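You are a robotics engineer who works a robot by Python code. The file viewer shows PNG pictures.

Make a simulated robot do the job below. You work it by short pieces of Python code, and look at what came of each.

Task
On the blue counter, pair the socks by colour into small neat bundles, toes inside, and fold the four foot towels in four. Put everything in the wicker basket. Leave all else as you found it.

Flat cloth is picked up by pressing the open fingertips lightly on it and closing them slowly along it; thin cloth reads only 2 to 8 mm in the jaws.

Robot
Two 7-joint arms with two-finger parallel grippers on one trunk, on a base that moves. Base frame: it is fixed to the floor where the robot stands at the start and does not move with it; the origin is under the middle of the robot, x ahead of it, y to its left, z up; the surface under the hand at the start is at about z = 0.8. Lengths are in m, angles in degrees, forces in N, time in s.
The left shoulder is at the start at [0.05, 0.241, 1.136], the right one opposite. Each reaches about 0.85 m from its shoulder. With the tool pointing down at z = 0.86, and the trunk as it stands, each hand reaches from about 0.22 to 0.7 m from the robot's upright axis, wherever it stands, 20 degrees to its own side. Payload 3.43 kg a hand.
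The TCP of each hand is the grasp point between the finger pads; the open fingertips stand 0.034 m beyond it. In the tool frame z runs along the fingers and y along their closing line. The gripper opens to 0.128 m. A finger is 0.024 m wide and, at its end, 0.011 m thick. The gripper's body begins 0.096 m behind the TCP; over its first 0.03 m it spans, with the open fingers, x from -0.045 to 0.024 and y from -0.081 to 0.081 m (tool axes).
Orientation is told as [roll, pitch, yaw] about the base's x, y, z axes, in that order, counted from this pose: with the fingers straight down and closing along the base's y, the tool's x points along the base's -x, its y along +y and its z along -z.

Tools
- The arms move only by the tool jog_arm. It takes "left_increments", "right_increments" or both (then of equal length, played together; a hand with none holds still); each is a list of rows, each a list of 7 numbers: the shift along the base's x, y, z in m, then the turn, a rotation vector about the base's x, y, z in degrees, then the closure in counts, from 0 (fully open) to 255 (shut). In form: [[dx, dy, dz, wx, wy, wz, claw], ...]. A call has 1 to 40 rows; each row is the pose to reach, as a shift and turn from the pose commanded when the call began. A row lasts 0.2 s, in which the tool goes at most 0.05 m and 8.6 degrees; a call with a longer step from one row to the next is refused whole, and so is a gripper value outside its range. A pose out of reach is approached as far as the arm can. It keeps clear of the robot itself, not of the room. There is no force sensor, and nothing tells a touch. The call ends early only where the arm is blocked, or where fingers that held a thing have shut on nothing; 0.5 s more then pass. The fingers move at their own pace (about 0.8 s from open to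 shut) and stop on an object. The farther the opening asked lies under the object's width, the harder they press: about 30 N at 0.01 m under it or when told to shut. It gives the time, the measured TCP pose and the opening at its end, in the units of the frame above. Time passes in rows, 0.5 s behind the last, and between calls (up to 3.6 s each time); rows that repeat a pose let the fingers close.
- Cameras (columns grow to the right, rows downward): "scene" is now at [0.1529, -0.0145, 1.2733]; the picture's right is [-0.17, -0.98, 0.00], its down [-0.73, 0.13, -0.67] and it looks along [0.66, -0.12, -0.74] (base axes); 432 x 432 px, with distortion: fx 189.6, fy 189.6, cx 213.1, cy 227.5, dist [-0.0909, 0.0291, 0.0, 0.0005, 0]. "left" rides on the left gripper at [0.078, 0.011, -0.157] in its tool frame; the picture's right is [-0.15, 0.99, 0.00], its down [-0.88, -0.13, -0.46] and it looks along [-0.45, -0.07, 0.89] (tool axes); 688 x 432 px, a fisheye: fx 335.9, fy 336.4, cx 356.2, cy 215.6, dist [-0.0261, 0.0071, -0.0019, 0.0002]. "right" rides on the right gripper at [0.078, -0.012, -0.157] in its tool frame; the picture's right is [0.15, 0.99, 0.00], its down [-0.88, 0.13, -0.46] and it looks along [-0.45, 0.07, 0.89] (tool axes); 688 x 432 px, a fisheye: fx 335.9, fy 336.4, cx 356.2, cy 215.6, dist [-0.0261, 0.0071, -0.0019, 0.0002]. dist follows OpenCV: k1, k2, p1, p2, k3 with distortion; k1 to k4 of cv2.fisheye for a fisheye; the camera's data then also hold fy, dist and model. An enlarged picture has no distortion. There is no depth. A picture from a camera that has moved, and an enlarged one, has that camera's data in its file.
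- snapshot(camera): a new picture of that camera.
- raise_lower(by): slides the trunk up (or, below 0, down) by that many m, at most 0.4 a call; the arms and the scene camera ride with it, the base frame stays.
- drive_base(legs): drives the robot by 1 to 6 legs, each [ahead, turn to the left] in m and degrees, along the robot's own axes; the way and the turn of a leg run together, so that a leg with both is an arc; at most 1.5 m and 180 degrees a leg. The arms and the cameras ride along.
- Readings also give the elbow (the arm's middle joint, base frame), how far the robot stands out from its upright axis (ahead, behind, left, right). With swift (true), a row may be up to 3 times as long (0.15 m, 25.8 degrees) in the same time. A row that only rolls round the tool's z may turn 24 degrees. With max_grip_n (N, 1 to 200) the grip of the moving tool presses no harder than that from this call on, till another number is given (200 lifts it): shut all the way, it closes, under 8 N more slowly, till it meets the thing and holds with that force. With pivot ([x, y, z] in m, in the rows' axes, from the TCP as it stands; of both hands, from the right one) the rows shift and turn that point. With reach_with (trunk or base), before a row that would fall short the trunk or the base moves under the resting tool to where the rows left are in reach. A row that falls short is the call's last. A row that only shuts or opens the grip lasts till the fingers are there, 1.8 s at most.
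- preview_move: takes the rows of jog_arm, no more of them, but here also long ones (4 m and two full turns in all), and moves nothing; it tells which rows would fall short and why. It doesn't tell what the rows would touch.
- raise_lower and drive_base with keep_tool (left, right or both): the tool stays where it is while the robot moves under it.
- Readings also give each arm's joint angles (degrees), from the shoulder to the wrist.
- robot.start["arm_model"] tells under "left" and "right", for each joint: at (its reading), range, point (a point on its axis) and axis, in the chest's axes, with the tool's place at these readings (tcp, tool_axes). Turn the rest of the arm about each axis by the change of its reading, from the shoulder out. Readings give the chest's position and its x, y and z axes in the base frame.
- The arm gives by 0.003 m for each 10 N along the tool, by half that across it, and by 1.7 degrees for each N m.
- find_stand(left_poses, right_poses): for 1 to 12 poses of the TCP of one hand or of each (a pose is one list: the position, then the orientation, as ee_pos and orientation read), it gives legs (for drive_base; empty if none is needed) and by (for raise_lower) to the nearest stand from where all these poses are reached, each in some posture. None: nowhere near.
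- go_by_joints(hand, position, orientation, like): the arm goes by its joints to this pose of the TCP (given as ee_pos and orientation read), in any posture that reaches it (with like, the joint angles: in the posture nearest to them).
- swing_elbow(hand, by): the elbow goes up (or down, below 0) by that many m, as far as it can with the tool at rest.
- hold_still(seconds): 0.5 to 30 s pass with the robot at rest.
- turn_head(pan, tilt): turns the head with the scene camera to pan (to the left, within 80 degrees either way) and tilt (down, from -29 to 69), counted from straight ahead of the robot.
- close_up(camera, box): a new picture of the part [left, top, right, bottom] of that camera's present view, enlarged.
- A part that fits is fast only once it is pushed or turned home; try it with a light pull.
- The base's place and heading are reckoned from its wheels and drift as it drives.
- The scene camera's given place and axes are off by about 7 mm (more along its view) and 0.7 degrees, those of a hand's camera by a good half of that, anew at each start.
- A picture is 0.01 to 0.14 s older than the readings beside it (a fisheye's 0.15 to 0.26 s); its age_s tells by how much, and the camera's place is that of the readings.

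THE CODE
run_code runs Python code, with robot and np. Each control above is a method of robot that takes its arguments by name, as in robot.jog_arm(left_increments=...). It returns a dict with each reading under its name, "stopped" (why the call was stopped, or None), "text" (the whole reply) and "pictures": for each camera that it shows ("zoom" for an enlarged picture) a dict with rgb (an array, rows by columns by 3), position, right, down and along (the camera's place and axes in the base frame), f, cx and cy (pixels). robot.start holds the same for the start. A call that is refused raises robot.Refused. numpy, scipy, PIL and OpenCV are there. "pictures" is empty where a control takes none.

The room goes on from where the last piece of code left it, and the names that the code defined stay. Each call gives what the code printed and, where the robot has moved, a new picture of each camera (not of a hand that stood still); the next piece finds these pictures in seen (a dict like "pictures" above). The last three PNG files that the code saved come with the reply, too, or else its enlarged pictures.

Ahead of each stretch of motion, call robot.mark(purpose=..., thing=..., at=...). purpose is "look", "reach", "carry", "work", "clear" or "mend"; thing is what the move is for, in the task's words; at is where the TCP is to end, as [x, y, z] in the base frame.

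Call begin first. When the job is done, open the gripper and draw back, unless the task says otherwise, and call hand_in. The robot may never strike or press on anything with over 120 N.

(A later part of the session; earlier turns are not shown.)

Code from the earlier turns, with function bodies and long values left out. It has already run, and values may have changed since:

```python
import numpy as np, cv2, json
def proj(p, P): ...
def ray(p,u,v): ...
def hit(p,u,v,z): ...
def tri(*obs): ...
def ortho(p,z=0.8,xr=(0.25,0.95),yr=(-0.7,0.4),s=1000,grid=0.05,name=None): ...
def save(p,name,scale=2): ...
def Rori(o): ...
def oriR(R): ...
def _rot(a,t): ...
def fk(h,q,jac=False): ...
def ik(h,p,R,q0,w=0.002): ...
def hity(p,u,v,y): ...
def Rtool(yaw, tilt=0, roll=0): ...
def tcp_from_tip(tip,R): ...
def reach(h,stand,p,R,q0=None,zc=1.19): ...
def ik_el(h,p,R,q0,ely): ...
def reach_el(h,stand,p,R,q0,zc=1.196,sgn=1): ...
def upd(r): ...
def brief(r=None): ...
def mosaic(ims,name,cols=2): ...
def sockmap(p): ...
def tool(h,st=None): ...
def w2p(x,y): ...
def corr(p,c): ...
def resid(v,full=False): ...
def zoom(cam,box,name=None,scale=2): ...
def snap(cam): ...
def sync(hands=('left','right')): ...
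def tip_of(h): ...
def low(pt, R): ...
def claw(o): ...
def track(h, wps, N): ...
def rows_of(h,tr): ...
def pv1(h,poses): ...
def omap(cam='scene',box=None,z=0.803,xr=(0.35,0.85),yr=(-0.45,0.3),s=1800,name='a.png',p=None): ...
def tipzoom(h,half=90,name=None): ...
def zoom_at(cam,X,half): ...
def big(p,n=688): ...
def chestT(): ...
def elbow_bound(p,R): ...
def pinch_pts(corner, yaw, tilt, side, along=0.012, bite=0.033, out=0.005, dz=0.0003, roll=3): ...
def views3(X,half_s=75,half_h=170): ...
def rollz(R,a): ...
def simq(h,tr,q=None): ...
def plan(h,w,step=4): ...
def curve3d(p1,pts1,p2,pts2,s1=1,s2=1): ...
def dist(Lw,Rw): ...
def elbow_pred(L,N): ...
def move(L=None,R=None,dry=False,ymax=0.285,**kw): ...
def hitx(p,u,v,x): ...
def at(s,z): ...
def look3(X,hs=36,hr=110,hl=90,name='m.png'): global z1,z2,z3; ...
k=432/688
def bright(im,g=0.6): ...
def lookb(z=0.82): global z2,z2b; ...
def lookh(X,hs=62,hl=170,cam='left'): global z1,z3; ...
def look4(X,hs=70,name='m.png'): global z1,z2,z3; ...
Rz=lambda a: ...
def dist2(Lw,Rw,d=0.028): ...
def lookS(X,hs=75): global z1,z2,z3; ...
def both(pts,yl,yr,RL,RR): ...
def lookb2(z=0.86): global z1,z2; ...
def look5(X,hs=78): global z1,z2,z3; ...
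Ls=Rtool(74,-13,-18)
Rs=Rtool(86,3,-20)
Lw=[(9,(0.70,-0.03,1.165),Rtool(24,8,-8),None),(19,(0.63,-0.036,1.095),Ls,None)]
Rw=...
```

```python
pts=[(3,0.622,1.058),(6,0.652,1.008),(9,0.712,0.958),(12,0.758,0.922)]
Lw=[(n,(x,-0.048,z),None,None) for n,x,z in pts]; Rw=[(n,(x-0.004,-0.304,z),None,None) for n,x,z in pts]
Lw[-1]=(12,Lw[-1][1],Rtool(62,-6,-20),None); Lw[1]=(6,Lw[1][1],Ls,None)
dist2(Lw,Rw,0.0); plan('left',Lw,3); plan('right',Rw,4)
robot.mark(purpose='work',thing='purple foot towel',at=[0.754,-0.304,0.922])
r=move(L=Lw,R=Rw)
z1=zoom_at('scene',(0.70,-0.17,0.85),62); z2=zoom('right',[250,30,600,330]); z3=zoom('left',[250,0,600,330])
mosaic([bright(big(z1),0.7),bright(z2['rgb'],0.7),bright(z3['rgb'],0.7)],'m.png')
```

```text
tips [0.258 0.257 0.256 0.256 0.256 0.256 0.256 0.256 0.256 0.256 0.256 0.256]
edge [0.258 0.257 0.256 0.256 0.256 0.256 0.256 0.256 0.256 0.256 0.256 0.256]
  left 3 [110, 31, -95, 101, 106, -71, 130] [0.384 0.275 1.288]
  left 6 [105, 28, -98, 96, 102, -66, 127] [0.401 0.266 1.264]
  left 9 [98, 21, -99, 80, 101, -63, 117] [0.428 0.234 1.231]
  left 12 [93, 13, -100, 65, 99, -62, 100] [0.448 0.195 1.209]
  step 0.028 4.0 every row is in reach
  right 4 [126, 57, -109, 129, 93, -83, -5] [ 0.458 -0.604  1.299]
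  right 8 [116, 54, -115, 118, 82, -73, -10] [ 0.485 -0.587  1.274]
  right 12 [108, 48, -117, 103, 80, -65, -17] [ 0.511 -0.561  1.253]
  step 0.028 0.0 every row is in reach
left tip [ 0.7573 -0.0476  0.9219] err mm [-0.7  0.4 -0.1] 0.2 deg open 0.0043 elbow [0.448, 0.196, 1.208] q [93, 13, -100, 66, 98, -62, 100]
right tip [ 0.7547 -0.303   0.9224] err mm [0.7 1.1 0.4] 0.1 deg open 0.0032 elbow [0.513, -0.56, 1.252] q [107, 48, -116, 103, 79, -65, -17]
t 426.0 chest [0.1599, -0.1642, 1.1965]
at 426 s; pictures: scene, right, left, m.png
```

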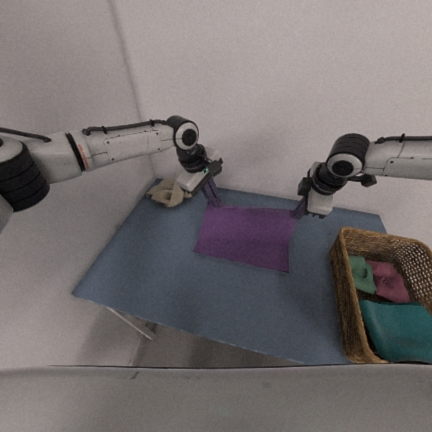

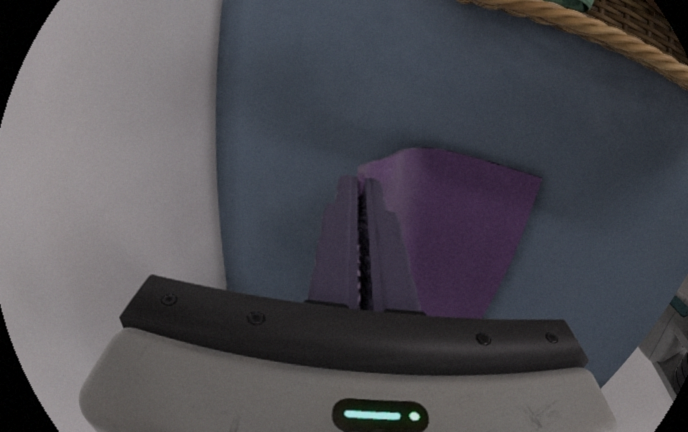

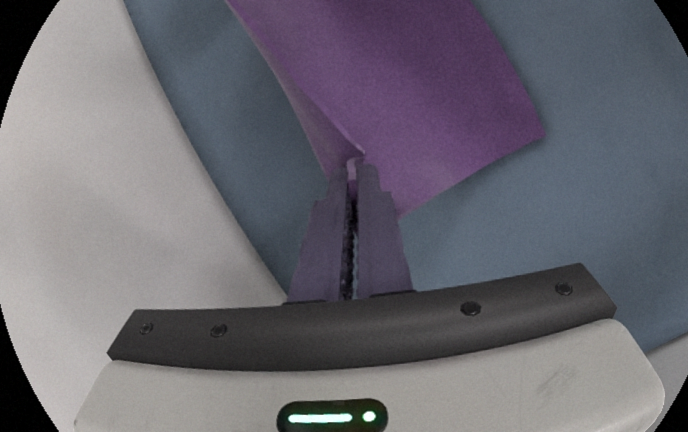

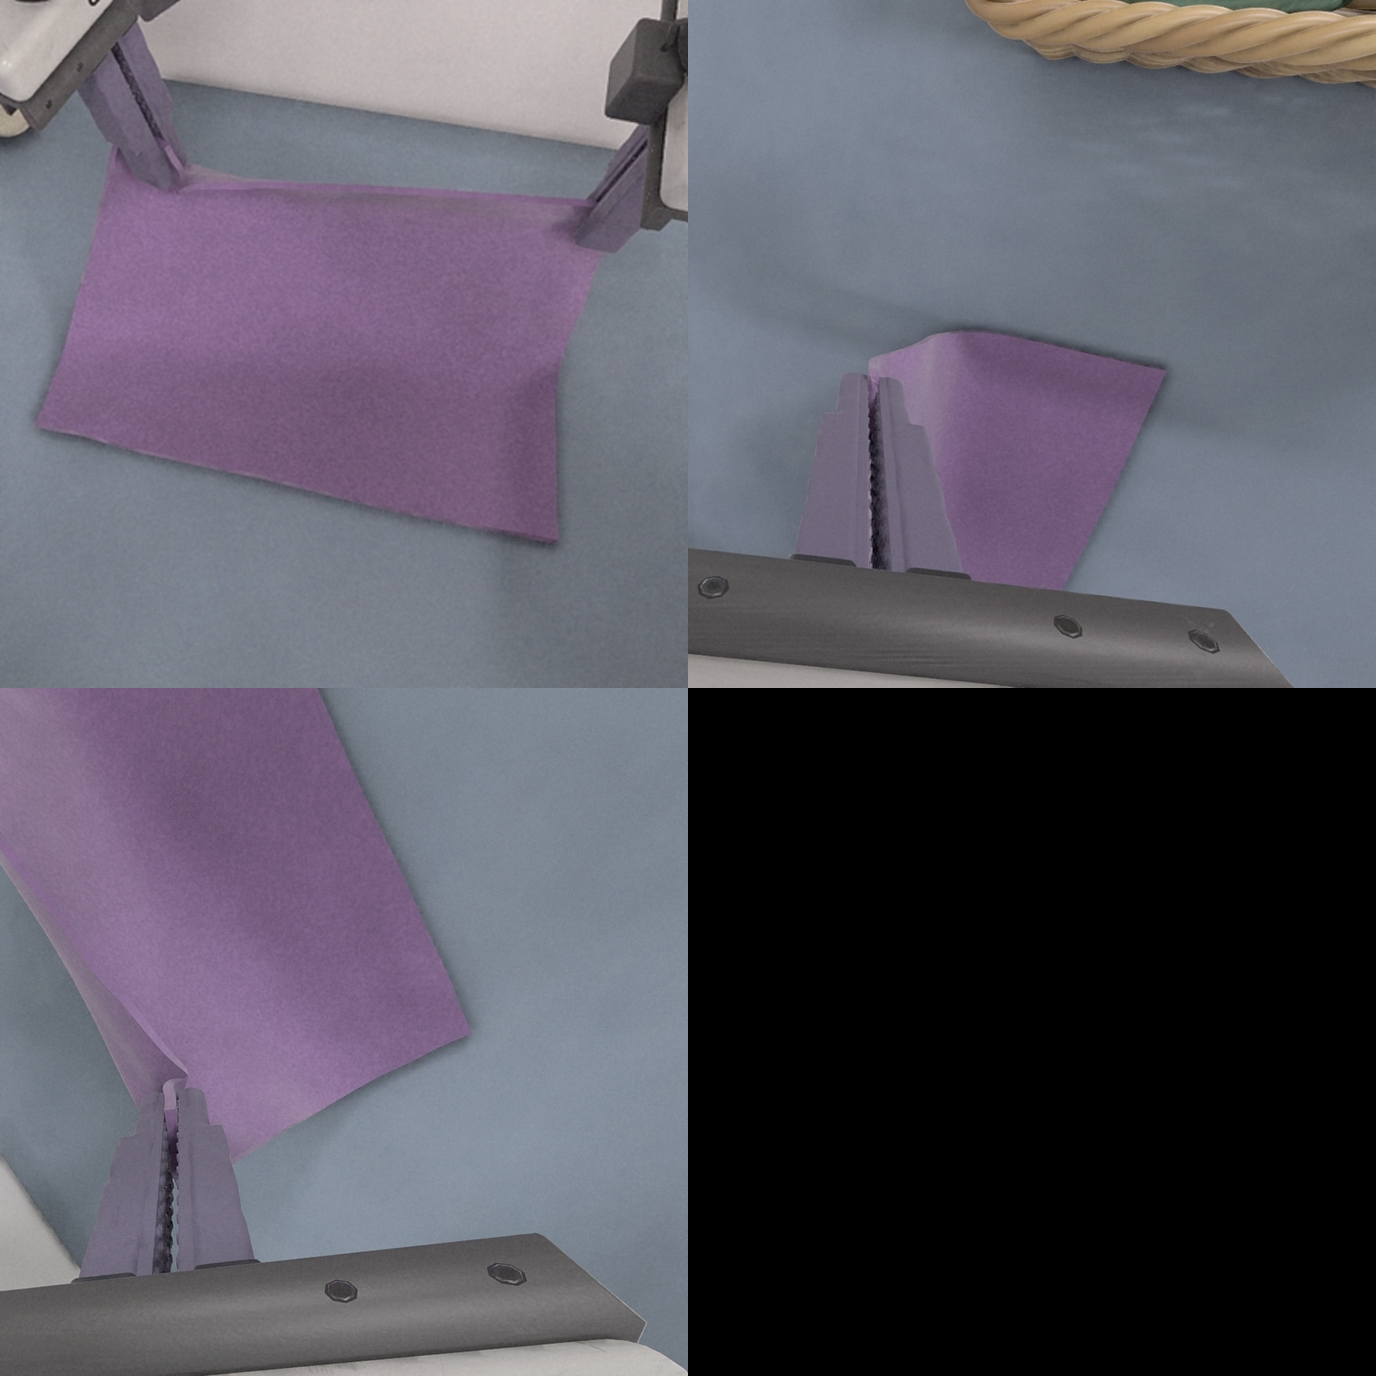

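```python
cl,e=tri((z1,38*k,426*k),(z3,470,1033-688)); print('left',cl,e)
cr,e=tri((z1,557*k,541*k),(z2,1166-688,371)); print('right',cr,e)
print(np.linalg.norm(cl-cr),np.degrees(np.arctan2(-(cl-cr)[0],(cl-cr)[1])))
print(hit(z1,60*k,375*k,0.804),hit(z3,300,1118-688,0.805),hit(z2,960-688,332,0.806),hit(z1,555*k,385*k,0.806))
```

```text
left [0.63785283 0.0089972  0.7989931 ] [0.0023695688316113747, 0.002369568831611413]
right [ 0.61704068 -0.30711786  0.80655683] [0.0015233945057951408, 0.0015233945057951752]
0.31688971075858297 -3.76676242038656
[0.67548111 0.00161417 0.804     ] [0.74362185 0.00738328 0.805     ] [ 0.73463158 -0.30581714  0.806     ] [ 0.72955781 -0.31398835  0.806     ]
at 426 s; pictures: none, as the robot has not moved
```

```python
Le=Rtool(3,24,-12); Re=Rtool(87,3,-45)
Lw=[(2,(0.767,-0.040,0.897),Rtool(52,-2,-20),None),(5,(0.722,-0.034,0.885),Rtool(32,10,-18),None),(8,(0.678,-0.032,0.852),Rtool(12,20,-14),None),(11,(0.657,-0.031,0.817),Le,None)]
Rw=[(2,(0.752,-0.297,0.893),Rtool(86,3,-26),None),(5,(0.71,-0.293,0.876),Rtool(87,3,-38),None),(8,(0.673,-0.293,0.848),Re,None),(11,(0.655,-0.293,0.825),None,None)]
dist2(Lw,Rw,0.0); plan('left',Lw,3); plan('right',Rw,4)
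robot.mark(purpose='work',thing='purple foot towel',at=[0.655,-0.293,0.825])
r=move(L=Lw,R=Rw)
z1=zoom_at('scene',(0.69,-0.16,0.82),60); z2=zoom('right',[240,70,480,260]); z3=zoom('left',[220,70,480,330])
mosaic([bright(big(z1),0.7),bright(z2['rgb'],0.6),bright(z3['rgb'],0.6)],'m.png')
```

```text
tips [0.256 0.257 0.258 0.259 0.259 0.26  0.261 0.261 0.261 0.262 0.262]
edge [0.256 0.257 0.258 0.259 0.259 0.26  0.261 0.261 0.261 0.262 0.262]
  left 3 [91, 13, -102, 66, 95, -60, 86] [0.448 0.196 1.197]
  left 6 [94, 20, -108, 88, 82, -55, 87] [0.431 0.232 1.21 ]
  left 9 [92, 24, -114, 100, 67, -50, 87] [0.422 0.249 1.201]
  left 11 [91, 25, -117, 102, 59, -47, 87] [0.419 0.253 1.191]
  step 0.021 6.7 every row is in reach
  right 4 [101, 50, -121, 120, 47, -65, 9] [ 0.512 -0.567  1.226]
  right 8 [89, 48, -127, 131, 18, -78, 30] [ 0.519 -0.559  1.182]
  right 11 [85, 46, -129, 131, 13, -81, 33] [ 0.522 -0.552  1.165]
  step 0.020 4.0 every row is in reach
left tip [ 0.6565 -0.031   0.8166] err mm [-0.6 -0.  -0.5] 0.2 deg open 0.0043 elbow [0.419, 0.252, 1.193] q [92, 25, -118, 102, 59, -47, 87]
right tip [ 0.6553 -0.2914  0.8253] err mm [0.4 1.6 0.4] 0.3 deg open 0.0032 elbow [0.517, -0.558, 1.154] q [82, 48, -125, 131, 13, -81, 30]
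t 428.7 chest [0.1601, -0.1643, 1.1947]
at 429 s; pictures: scene, right, left, m.png
```

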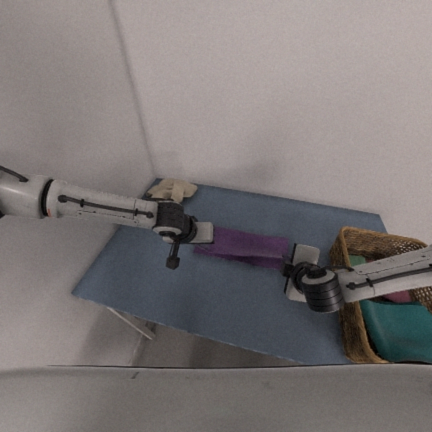

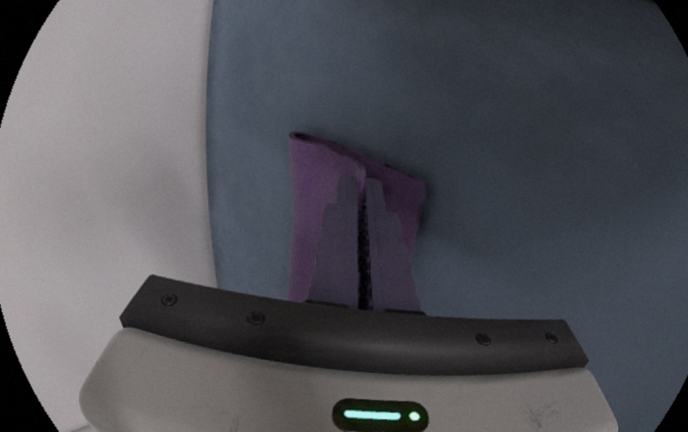

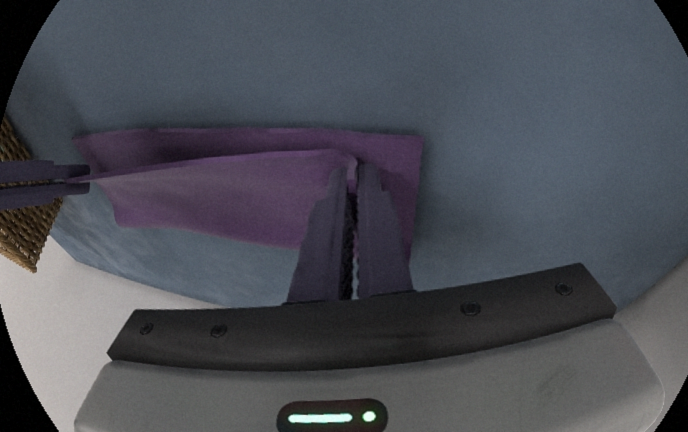

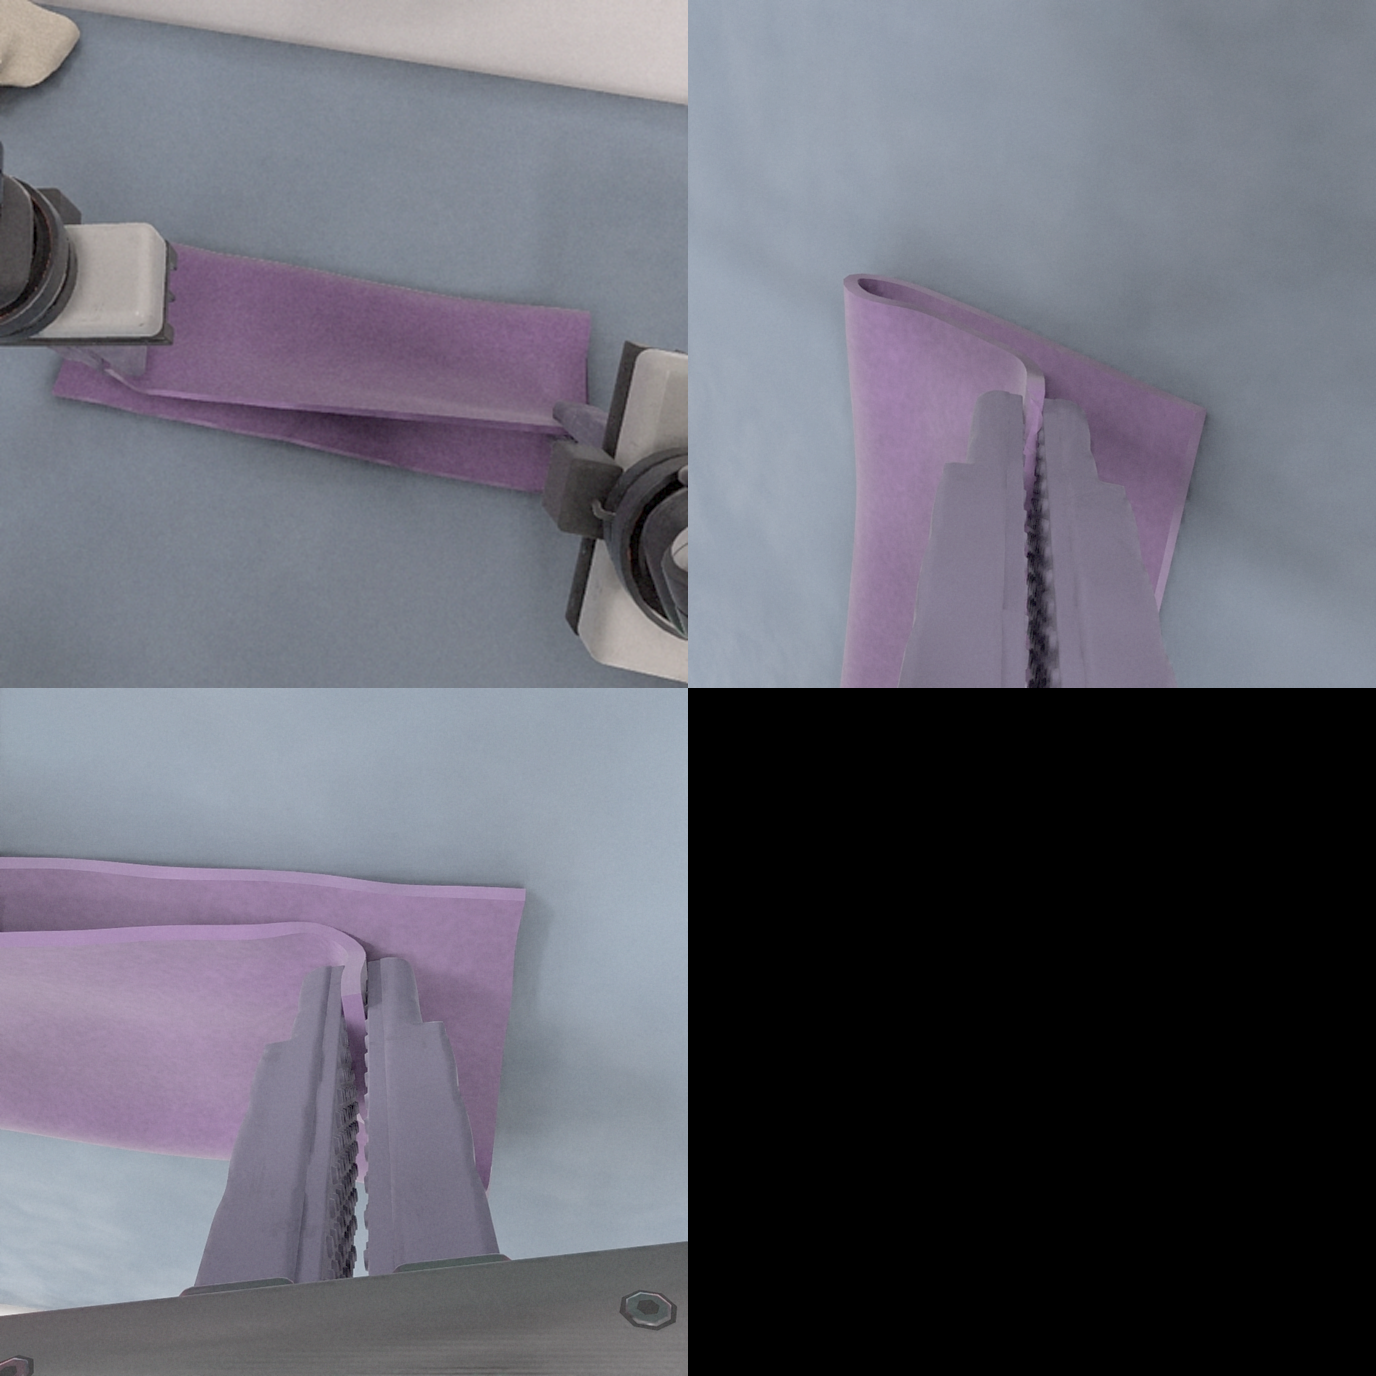

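```python
print('L corner',hit(z3,524,893-688,0.803),'R corner',hit(z2,1206-688,408,0.804),'R crease',hit(z2,845-688,285,0.81),hit(z1,590*k,312*k,0.812),'L crease',hit(z3,488,1188-688,0.81))
for tilt,roll in[(5,-5),(0,-5),(-5,-5),(0,-2),(12,-5)]:
    c0,c1,Rg,op=pinch_pts((0.698,0.007),-2,tilt,+1,along=0.0,bite=0.037,out=0.007,dz=0.002,roll=-roll)
    print(tilt,roll,c0.round(3),pv1('right',[((0.64,-0.26,0.89),Rtool(65,0,-25)),(c0+[0,-0.03,0.08],Rg),(c0,Rg),(c1,Rg)])[:170])
```

```text
L corner [0.63001234 0.00772772 0.803     ] R corner [ 0.619568   -0.30758435  0.804     ] R crease [ 0.75024427 -0.30150446  0.81      ] [ 0.75011081 -0.31199791  0.812     ] L crease [0.75878623 0.00528262 0.81      ]
5 -5 [ 0.704 -0.008  0.803] right hand would fall short: row 3, 4 (row 3: the arm would meet the other arm; short by 0.048 m and 0.0 degrees; another posture of the arm reaches the last pose; with r
0 -5 [ 0.697 -0.008  0.802] right hand would fall short: row 3 (row 3: the arm would meet the robot's body; short by 0.019 m and 0.0 degrees; another posture of the arm reaches the last pose; with r
-5 -5 [ 0.691 -0.008  0.803] right hand would fall short: row 3, 4 (row 3: the arm would meet the robot's body; short by 0.043 m and 0.0 degrees; the last pose is in reach with the trunk moved by -0.
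0 -2 [ 0.697 -0.008  0.802] every row is in reach
12 -5 [ 0.709 -0.008  0.804] right hand would fall short: row 3, 4 (row 3: the arm would meet the other arm; short by 0.076 m and 0.0 degrees; another posture of the arm reaches the last pose; with r
at 429 s; pictures: scene
```

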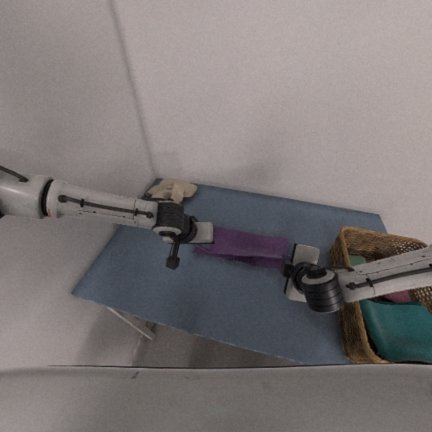

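```python
Lw=[(2,(0.647,-0.030,0.818),None,None),(4,(0.647,-0.024,0.822),None,0.022),(7,(0.649,0.004,0.828),Rtool(3,22,-5),None),(10,(0.69,0.05,0.90),Rtool(3,22,0),0.03),(15,(0.785,0.14,1.0),Rtool(0,26,3),0.045)]
Rw=[(2,(0.652,-0.293,0.825),None,None),(4,(0.651,-0.293,0.827),None,0.018),(7,(0.615,-0.295,0.832),None,None),(11,(0.63,-0.26,0.89),Rtool(64,2,-28),0.03),(21,(0.70,-0.025,0.88),Rtool(-2,10,-2),0.044)]
plan('left',Lw,3); plan('right',Rw,3); move(L=Lw,R=Rw,dry=True)
```

```text
left 3 [92, 26, -118, 105, 59, -47, 88] [0.415 0.258 1.196]
  left 6 [95, 25, -119, 104, 63, -51, 84] [0.417 0.256 1.209]
  left 9 [101, 26, -118, 101, 74, -56, 73] [0.41  0.259 1.242]
  left 12 [107, 29, -114, 88, 86, -60, 51] [0.398 0.267 1.269]
  left 15 [108, 28, -111, 74, 92, -62, 35] [0.4   0.262 1.275]
  step 0.043 2.4 every row is in reach
  right 3 [82, 48, -125, 132, 12, -82, 30] [ 0.516 -0.559  1.153]
  right 6 [81, 48, -126, 137, 10, -87, 32] [ 0.515 -0.559  1.147]
  right 9 [85, 44, -113, 136, 36, -93, 35] [ 0.53  -0.538  1.165]
  right 12 [87, 35, -99, 121, 60, -96, 41] [ 0.551 -0.492  1.177]
  right 15 [84, 20, -93, 100, 65, -96, 54] [ 0.566 -0.416  1.162]
  right 18 [82, 4, -88, 74, 67, -94, 63] [ 0.56  -0.331  1.15 ]
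  right 21 [80, -2, -84, 60, 68, -90, 75] [ 0.551 -0.297  1.144]
  step 0.034 7.3 every row is in reach
left elbow y bound 0.281, predicted+margin 0.281 at row 12, hand ext 0.218
left rows 21 max step 0.043 m 2.4 deg
right rows 21 max step 0.034 m 7.3 deg
preview: every row is in reach
at 429 s; pictures: scene
```

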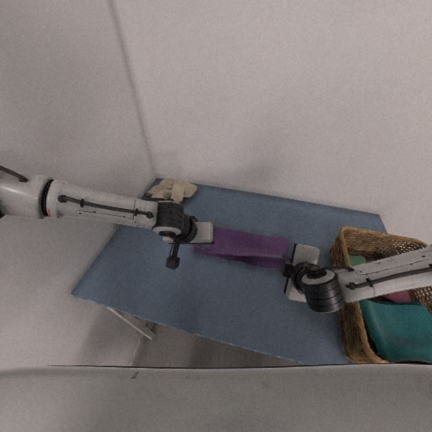

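```python
robot.mark(purpose='clear',thing='purple foot towel',at=[0.70,-0.025,0.88])
r=move(L=Lw,R=Rw)
z1=zoom_at('scene',(0.69,-0.16,0.82),60); z2=zoom('right',[30,20,460,300]); z3=zoom_at('left',(0.70,-0.05,0.82),110)
o=ortho(z2,0.808,(0.58,0.80),(-0.34,0.04),1800,0.02)
mosaic([bright(big(z1),0.7),bright(z2['rgb'],0.7),bright(cv2.resize(z3['rgb'],(688,688)),0.7),bright(cv2.copyMakeBorder(o,0,688-o.shape[0],0,688-o.shape[1],0),0.7)],'m.png')
```

```text
left tip [0.785  0.1408 0.9996] err mm [ 0.1  0.8 -0.3] 0.2 deg open 0.0454 elbow [0.4, 0.262, 1.276] q [108, 27, -112, 74, 92, -62, 35]
right tip [ 0.6999 -0.0241  0.8803] err mm [0.1 0.9 0.3] 0.2 deg open 0.0443 elbow [0.549, -0.295, 1.142] q [80, -2, -82, 60, 67, -91, 75]
t 433.3 chest [0.1601, -0.1642, 1.1952]
at 433 s; pictures: scene, right, left, m.png
```

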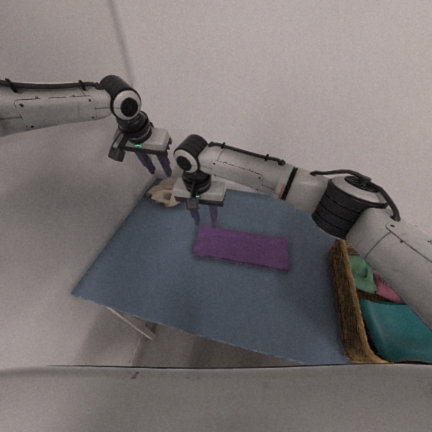

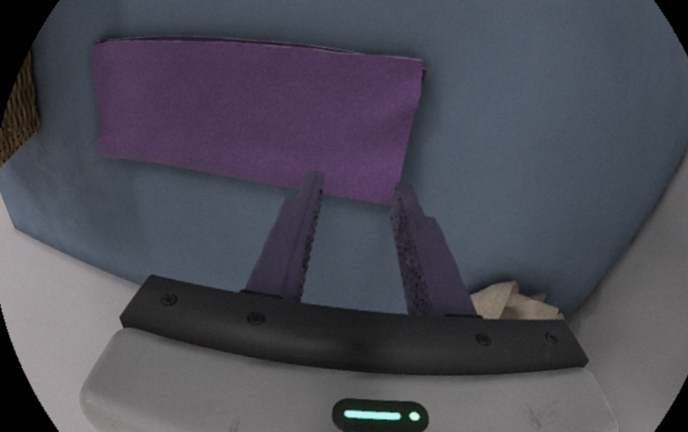

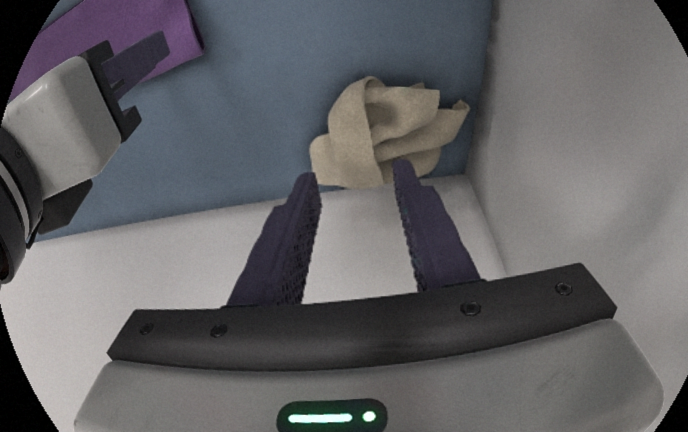

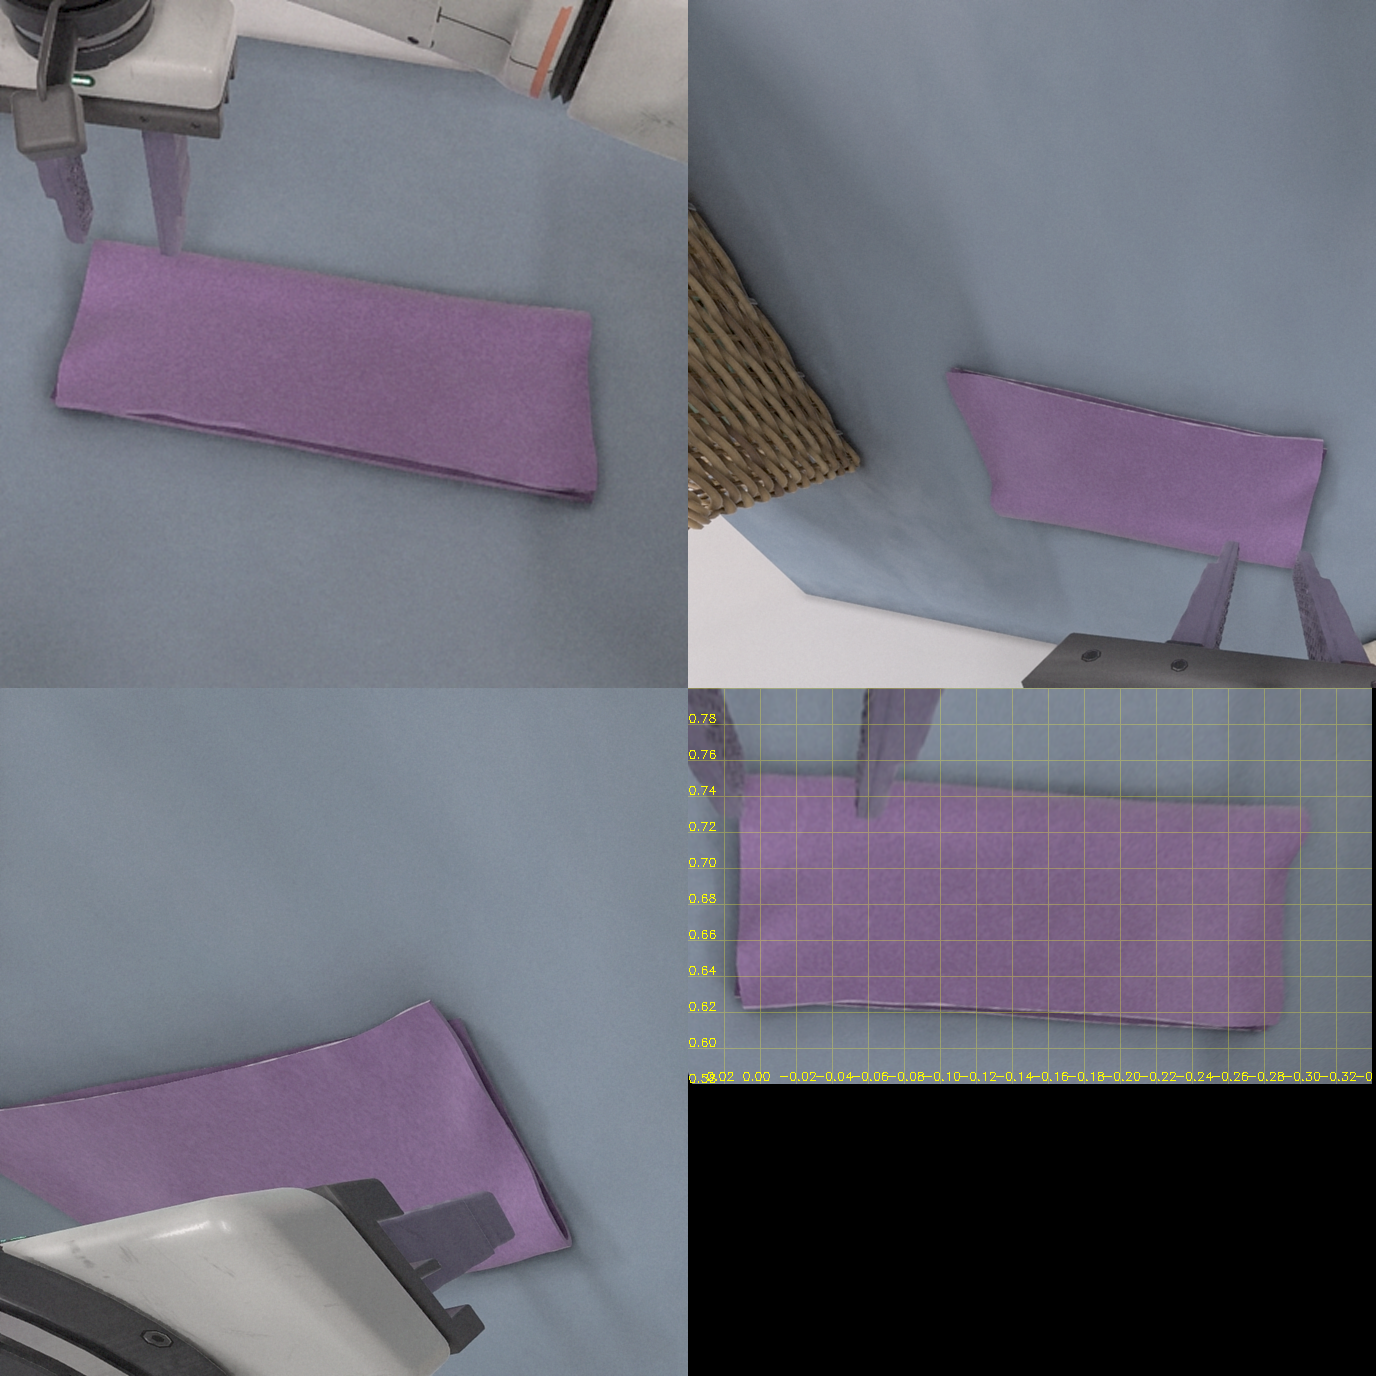

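```python
c0,c1,Rg,op=pinch_pts((0.679,0.0095),-1,10,+1,along=0.0,bite=0.036,out=0.007,dz=0.0015,roll=4)
print(c0,c1,op)
robot.mark(purpose='reach',thing='purple foot towel',at=list(map(float,c0)))
w=[(2,c0+[0,-0.003,0.03],Rg,op),(4,c0,None,None),(5,None,None,None),(11,c1,None,0.0),(13,None,None,None)]
plan('right',w,4)
r=move(R=w)
look3((0.69,-0.03,0.81),30,110,70)
```

```text
[ 0.69056537 -0.0050587   0.8035787 ] [ 0.6902425  -0.02355589  0.8035787 ] 0.043
  right 4 [73, -10, -87, 48, 63, -84, 72] [ 0.527 -0.26   1.109]
  right 8 [73, -7, -87, 52, 63, -84, 73] [ 0.532 -0.271  1.108]
  right 12 [73, -5, -87, 55, 63, -85, 74] [ 0.536 -0.282  1.107]
  right 13 [73, -5, -87, 55, 63, -85, 74] [ 0.536 -0.282  1.107]
  step 0.030 1.1 every row is in reach
right tip [ 0.6901 -0.0206  0.8072] err mm [-0.2  2.7  3.6] 0.5 deg open 0.0072 elbow [0.537, -0.282, 1.11] q [74, -5, -88, 55, 64, -84, 74]
t 435.9 chest [0.1595, -0.1642, 1.1956]
at 436 s; pictures: scene, right, m.png
```

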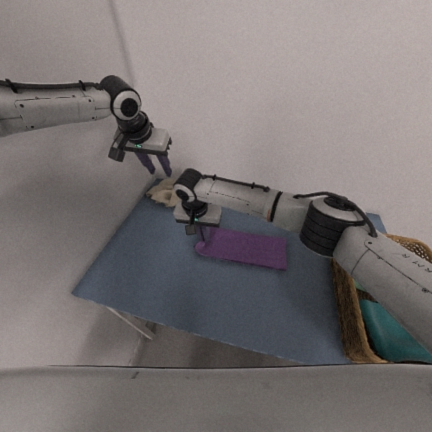

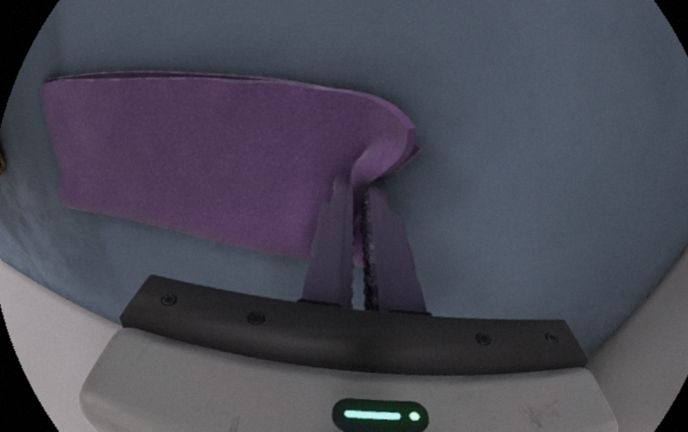

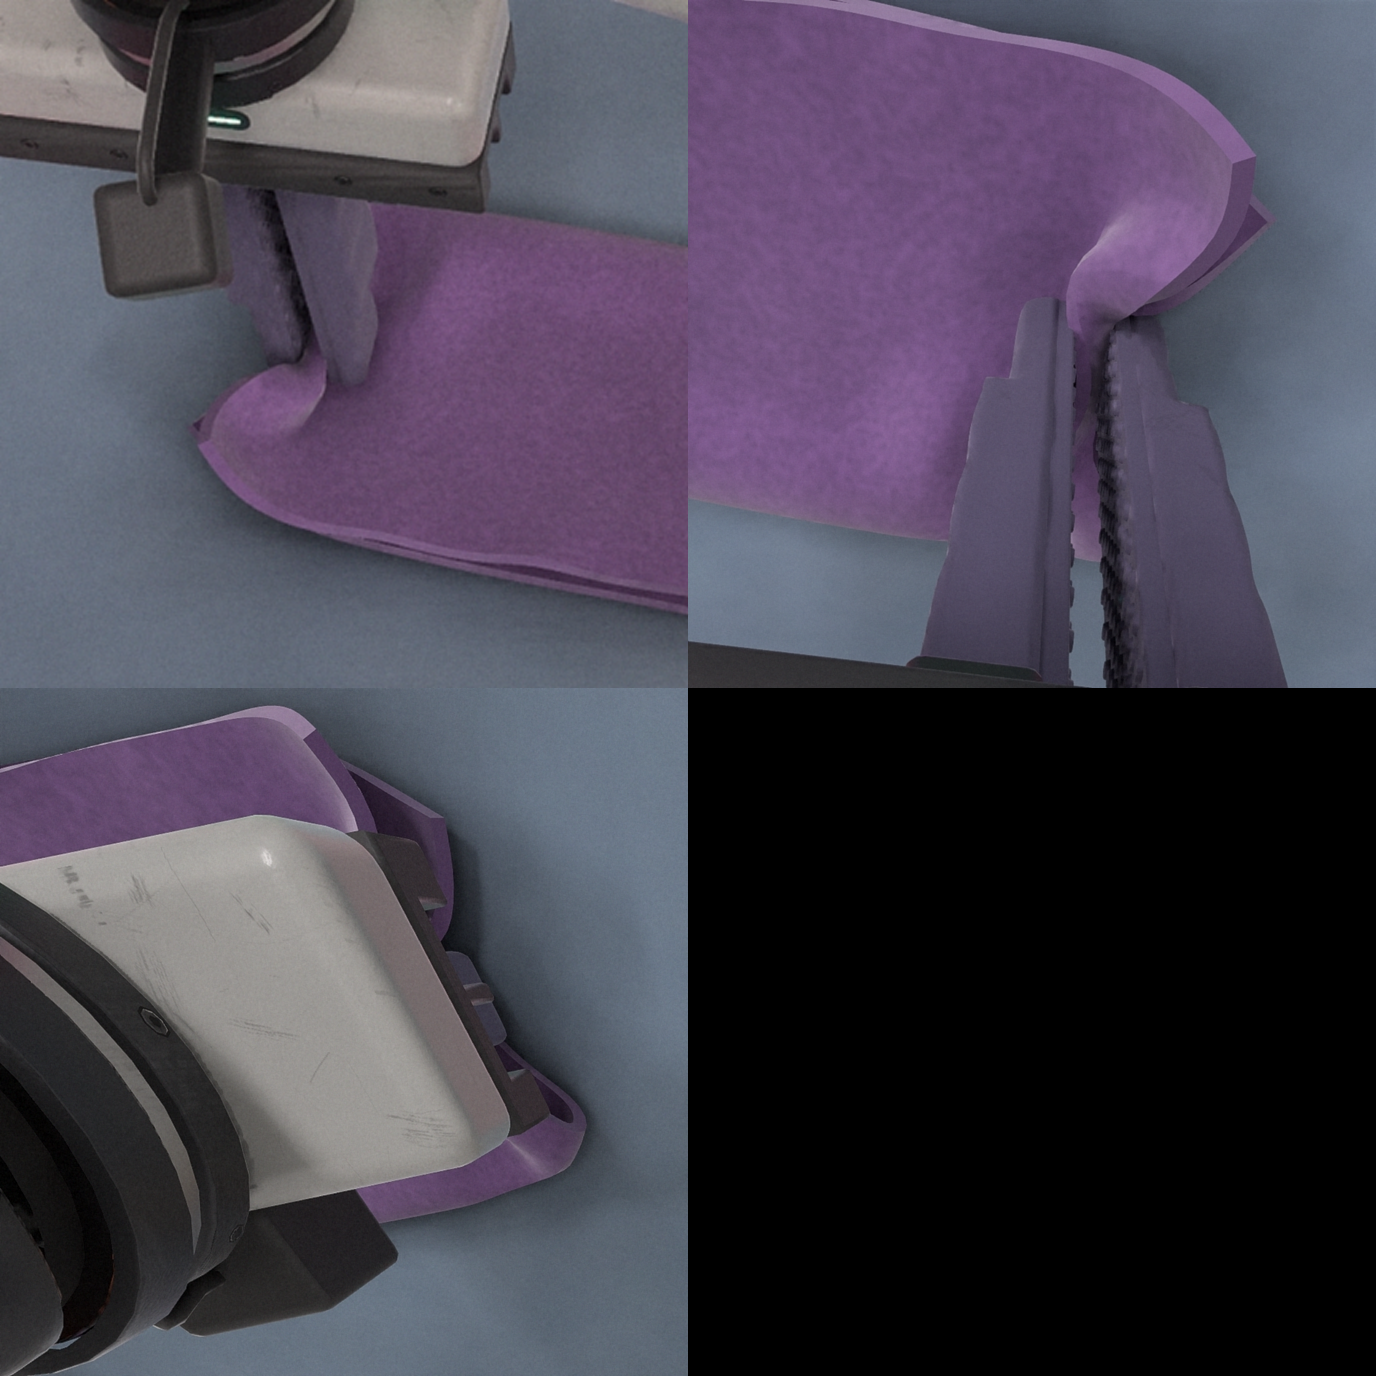

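```python
robot.mark(purpose='work',thing='purple foot towel',at=[0.686,-0.165,0.915])
w=[(3,(0.689,-0.05,0.862),Rtool(-1,9,3),None),(8,(0.686,-0.165,0.915),Rtool(-1,7,17),None)]
r=move(R=w)
look3((0.69,-0.17,0.85),36,130,0)
pr=snap('right'); save(pr,'r.png',1)
```

```text
right tip [ 0.6854 -0.1638  0.9161] err mm [-0.6  1.2  1.1] 0.1 deg open 0.0065 elbow [0.534, -0.515, 1.125] q [72, 39, -71, 101, 76, -82, 73]
t 438.0 chest [0.16, -0.1641, 1.1956]
at 438 s; pictures: scene, right, m.png, r.png
```

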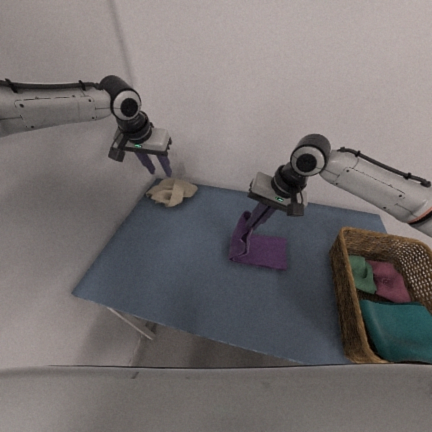

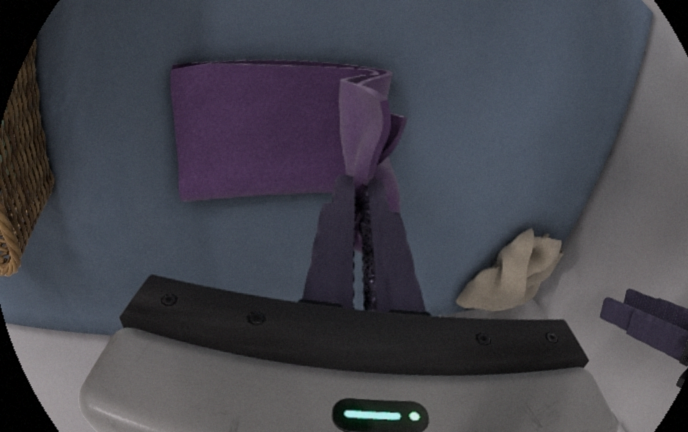

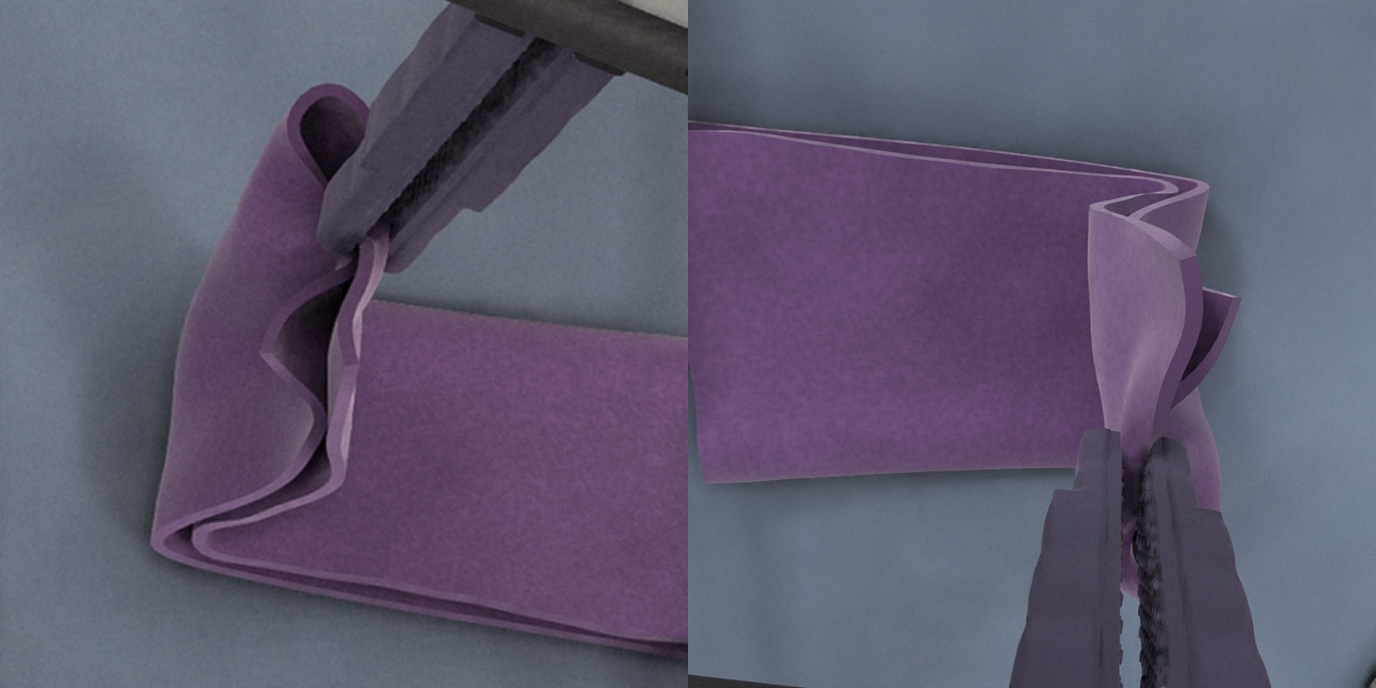

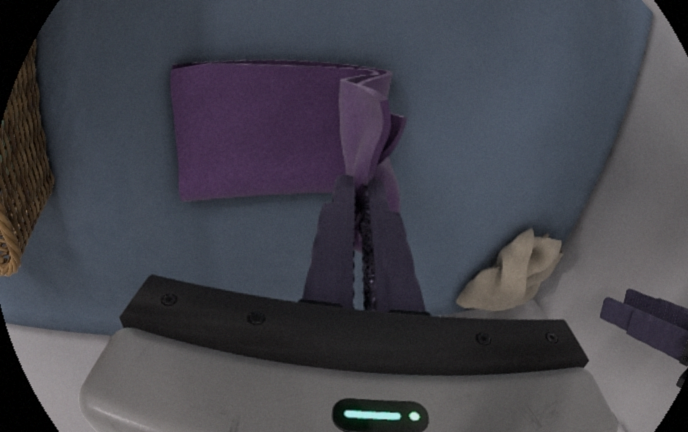

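```python
a=hit(pr,171,68,0.808); b=hit(pr,182,200,0.812); print(a,b,hit(pr,175,130,0.81))
ye=(a[1]+b[1])/2; xe=(a[0]+b[0])/2; tg=(xe+0.001,max(ye+0.024,-0.281),0.823); print(tg)
robot.mark(purpose='work',thing='purple foot towel',at=list(map(float,tg)))
w=[(3,(0.684,-0.228,0.878),Rtool(-1,6,22),None),(7,tg,Rtool(-1,5,22),None)]
r=move(R=w)
look3((0.68,-0.23,0.82),36,130,0)
```

```text
[ 0.62596138 -0.29589807  0.808     ] [ 0.74792287 -0.29614612  0.812     ] [ 0.67933147 -0.29489566  0.81      ]
(np.float64(0.6879421275269294), np.float64(-0.2720220969014938), 0.823)
right tip [ 0.688  -0.271   0.8237] err mm [-0.2  1.1  0.7] 0.4 deg open 0.0054 elbow [0.468, -0.6, 1.102] q [58, 57, -70, 100, 81, -65, 53]
t 440.0 chest [0.1599, -0.1641, 1.1954]
at 440 s; pictures: scene, right, m.png
```

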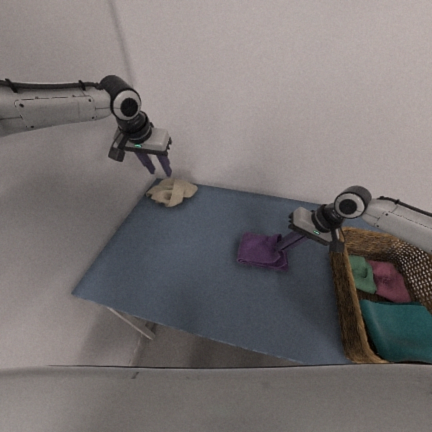

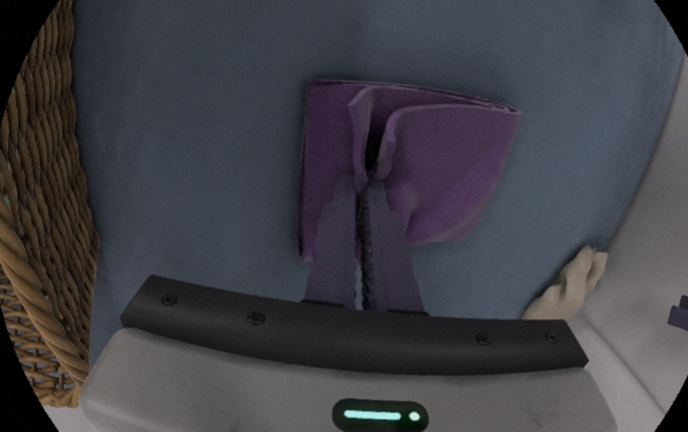

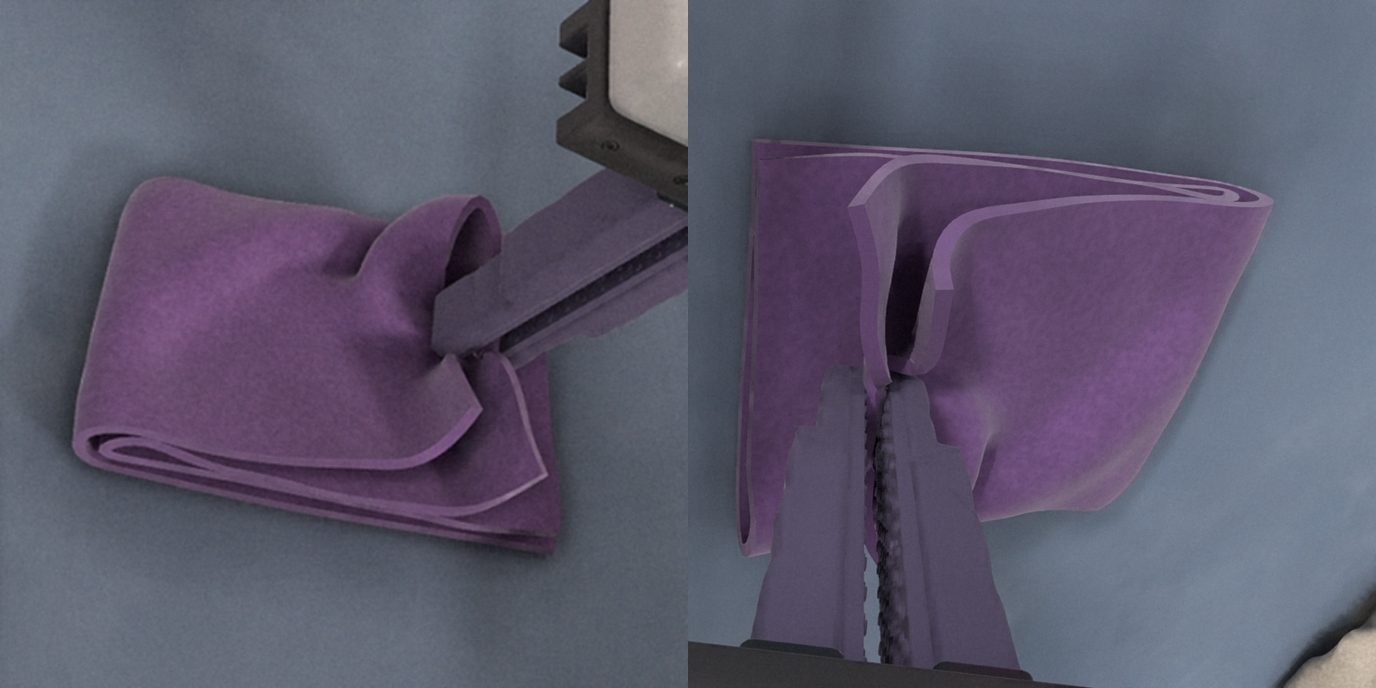

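```python
import inspect
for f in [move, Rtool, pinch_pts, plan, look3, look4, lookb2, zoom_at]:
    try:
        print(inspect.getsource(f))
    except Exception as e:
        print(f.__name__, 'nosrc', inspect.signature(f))
print(tip_of('right'), tip_of('left'))
look3(np.array([0.69,-0.24,0.81]),0.16,0.12,0.16)
```

```text
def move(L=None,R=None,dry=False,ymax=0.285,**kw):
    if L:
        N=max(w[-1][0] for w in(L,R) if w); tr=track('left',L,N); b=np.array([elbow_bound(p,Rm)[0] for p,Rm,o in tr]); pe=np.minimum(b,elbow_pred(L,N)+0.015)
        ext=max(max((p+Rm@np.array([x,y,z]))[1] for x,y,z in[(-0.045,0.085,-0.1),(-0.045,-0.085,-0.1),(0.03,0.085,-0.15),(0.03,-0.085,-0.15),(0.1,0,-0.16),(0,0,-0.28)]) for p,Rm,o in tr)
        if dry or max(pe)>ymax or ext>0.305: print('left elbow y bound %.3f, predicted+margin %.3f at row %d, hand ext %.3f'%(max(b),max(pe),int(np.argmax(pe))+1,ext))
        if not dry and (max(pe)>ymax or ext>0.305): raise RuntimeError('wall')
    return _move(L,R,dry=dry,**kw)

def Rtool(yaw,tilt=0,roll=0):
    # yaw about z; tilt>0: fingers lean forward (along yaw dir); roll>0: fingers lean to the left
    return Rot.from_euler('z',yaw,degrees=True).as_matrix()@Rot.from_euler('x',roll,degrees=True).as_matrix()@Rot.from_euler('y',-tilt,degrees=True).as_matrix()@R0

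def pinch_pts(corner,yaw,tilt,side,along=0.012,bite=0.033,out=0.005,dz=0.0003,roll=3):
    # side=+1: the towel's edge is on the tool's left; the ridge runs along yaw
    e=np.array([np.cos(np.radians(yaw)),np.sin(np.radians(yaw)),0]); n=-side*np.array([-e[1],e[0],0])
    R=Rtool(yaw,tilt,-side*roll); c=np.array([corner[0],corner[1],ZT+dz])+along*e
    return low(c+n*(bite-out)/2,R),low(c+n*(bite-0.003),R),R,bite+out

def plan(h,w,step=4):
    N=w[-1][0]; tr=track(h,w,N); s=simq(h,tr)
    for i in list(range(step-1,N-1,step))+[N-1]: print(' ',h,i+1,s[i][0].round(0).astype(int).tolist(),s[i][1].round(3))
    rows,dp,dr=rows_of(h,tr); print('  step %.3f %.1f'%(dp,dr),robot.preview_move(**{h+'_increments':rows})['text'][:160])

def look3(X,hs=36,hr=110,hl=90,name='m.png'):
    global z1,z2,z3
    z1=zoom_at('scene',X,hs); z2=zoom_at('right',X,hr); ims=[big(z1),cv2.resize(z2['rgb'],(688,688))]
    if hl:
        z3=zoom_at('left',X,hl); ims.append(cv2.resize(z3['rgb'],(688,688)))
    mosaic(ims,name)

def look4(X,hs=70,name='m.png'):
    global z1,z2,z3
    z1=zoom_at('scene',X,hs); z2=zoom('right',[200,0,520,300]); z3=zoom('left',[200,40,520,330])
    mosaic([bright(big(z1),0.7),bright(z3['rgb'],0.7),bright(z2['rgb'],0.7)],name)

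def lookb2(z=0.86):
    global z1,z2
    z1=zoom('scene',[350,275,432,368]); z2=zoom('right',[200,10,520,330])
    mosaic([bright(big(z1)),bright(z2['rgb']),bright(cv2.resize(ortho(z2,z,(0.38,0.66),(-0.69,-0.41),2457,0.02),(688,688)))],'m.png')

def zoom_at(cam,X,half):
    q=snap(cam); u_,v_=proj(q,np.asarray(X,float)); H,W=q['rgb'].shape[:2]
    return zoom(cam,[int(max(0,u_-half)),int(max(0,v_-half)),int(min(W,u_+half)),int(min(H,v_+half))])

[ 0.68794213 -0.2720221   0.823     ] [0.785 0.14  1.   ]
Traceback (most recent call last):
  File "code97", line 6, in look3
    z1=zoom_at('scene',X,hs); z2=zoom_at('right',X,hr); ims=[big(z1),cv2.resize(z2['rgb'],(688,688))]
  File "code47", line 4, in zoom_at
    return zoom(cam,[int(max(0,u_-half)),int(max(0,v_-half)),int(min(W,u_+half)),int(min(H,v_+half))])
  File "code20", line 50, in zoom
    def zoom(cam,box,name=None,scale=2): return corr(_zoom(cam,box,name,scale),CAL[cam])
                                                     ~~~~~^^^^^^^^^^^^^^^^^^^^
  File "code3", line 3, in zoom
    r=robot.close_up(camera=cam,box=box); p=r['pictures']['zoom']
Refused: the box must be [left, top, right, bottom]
at 440 s; pictures: none, as the robot has not moved
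```

```python
print(tip_of('right'), tip_of('left'))
look3(np.array([0.69,-0.24,0.81]),50,150,0)
```

```text
[ 0.68794213 -0.2720221   0.823     ] [0.785 0.14  1.   ]
at 440 s; pictures: m.png
```

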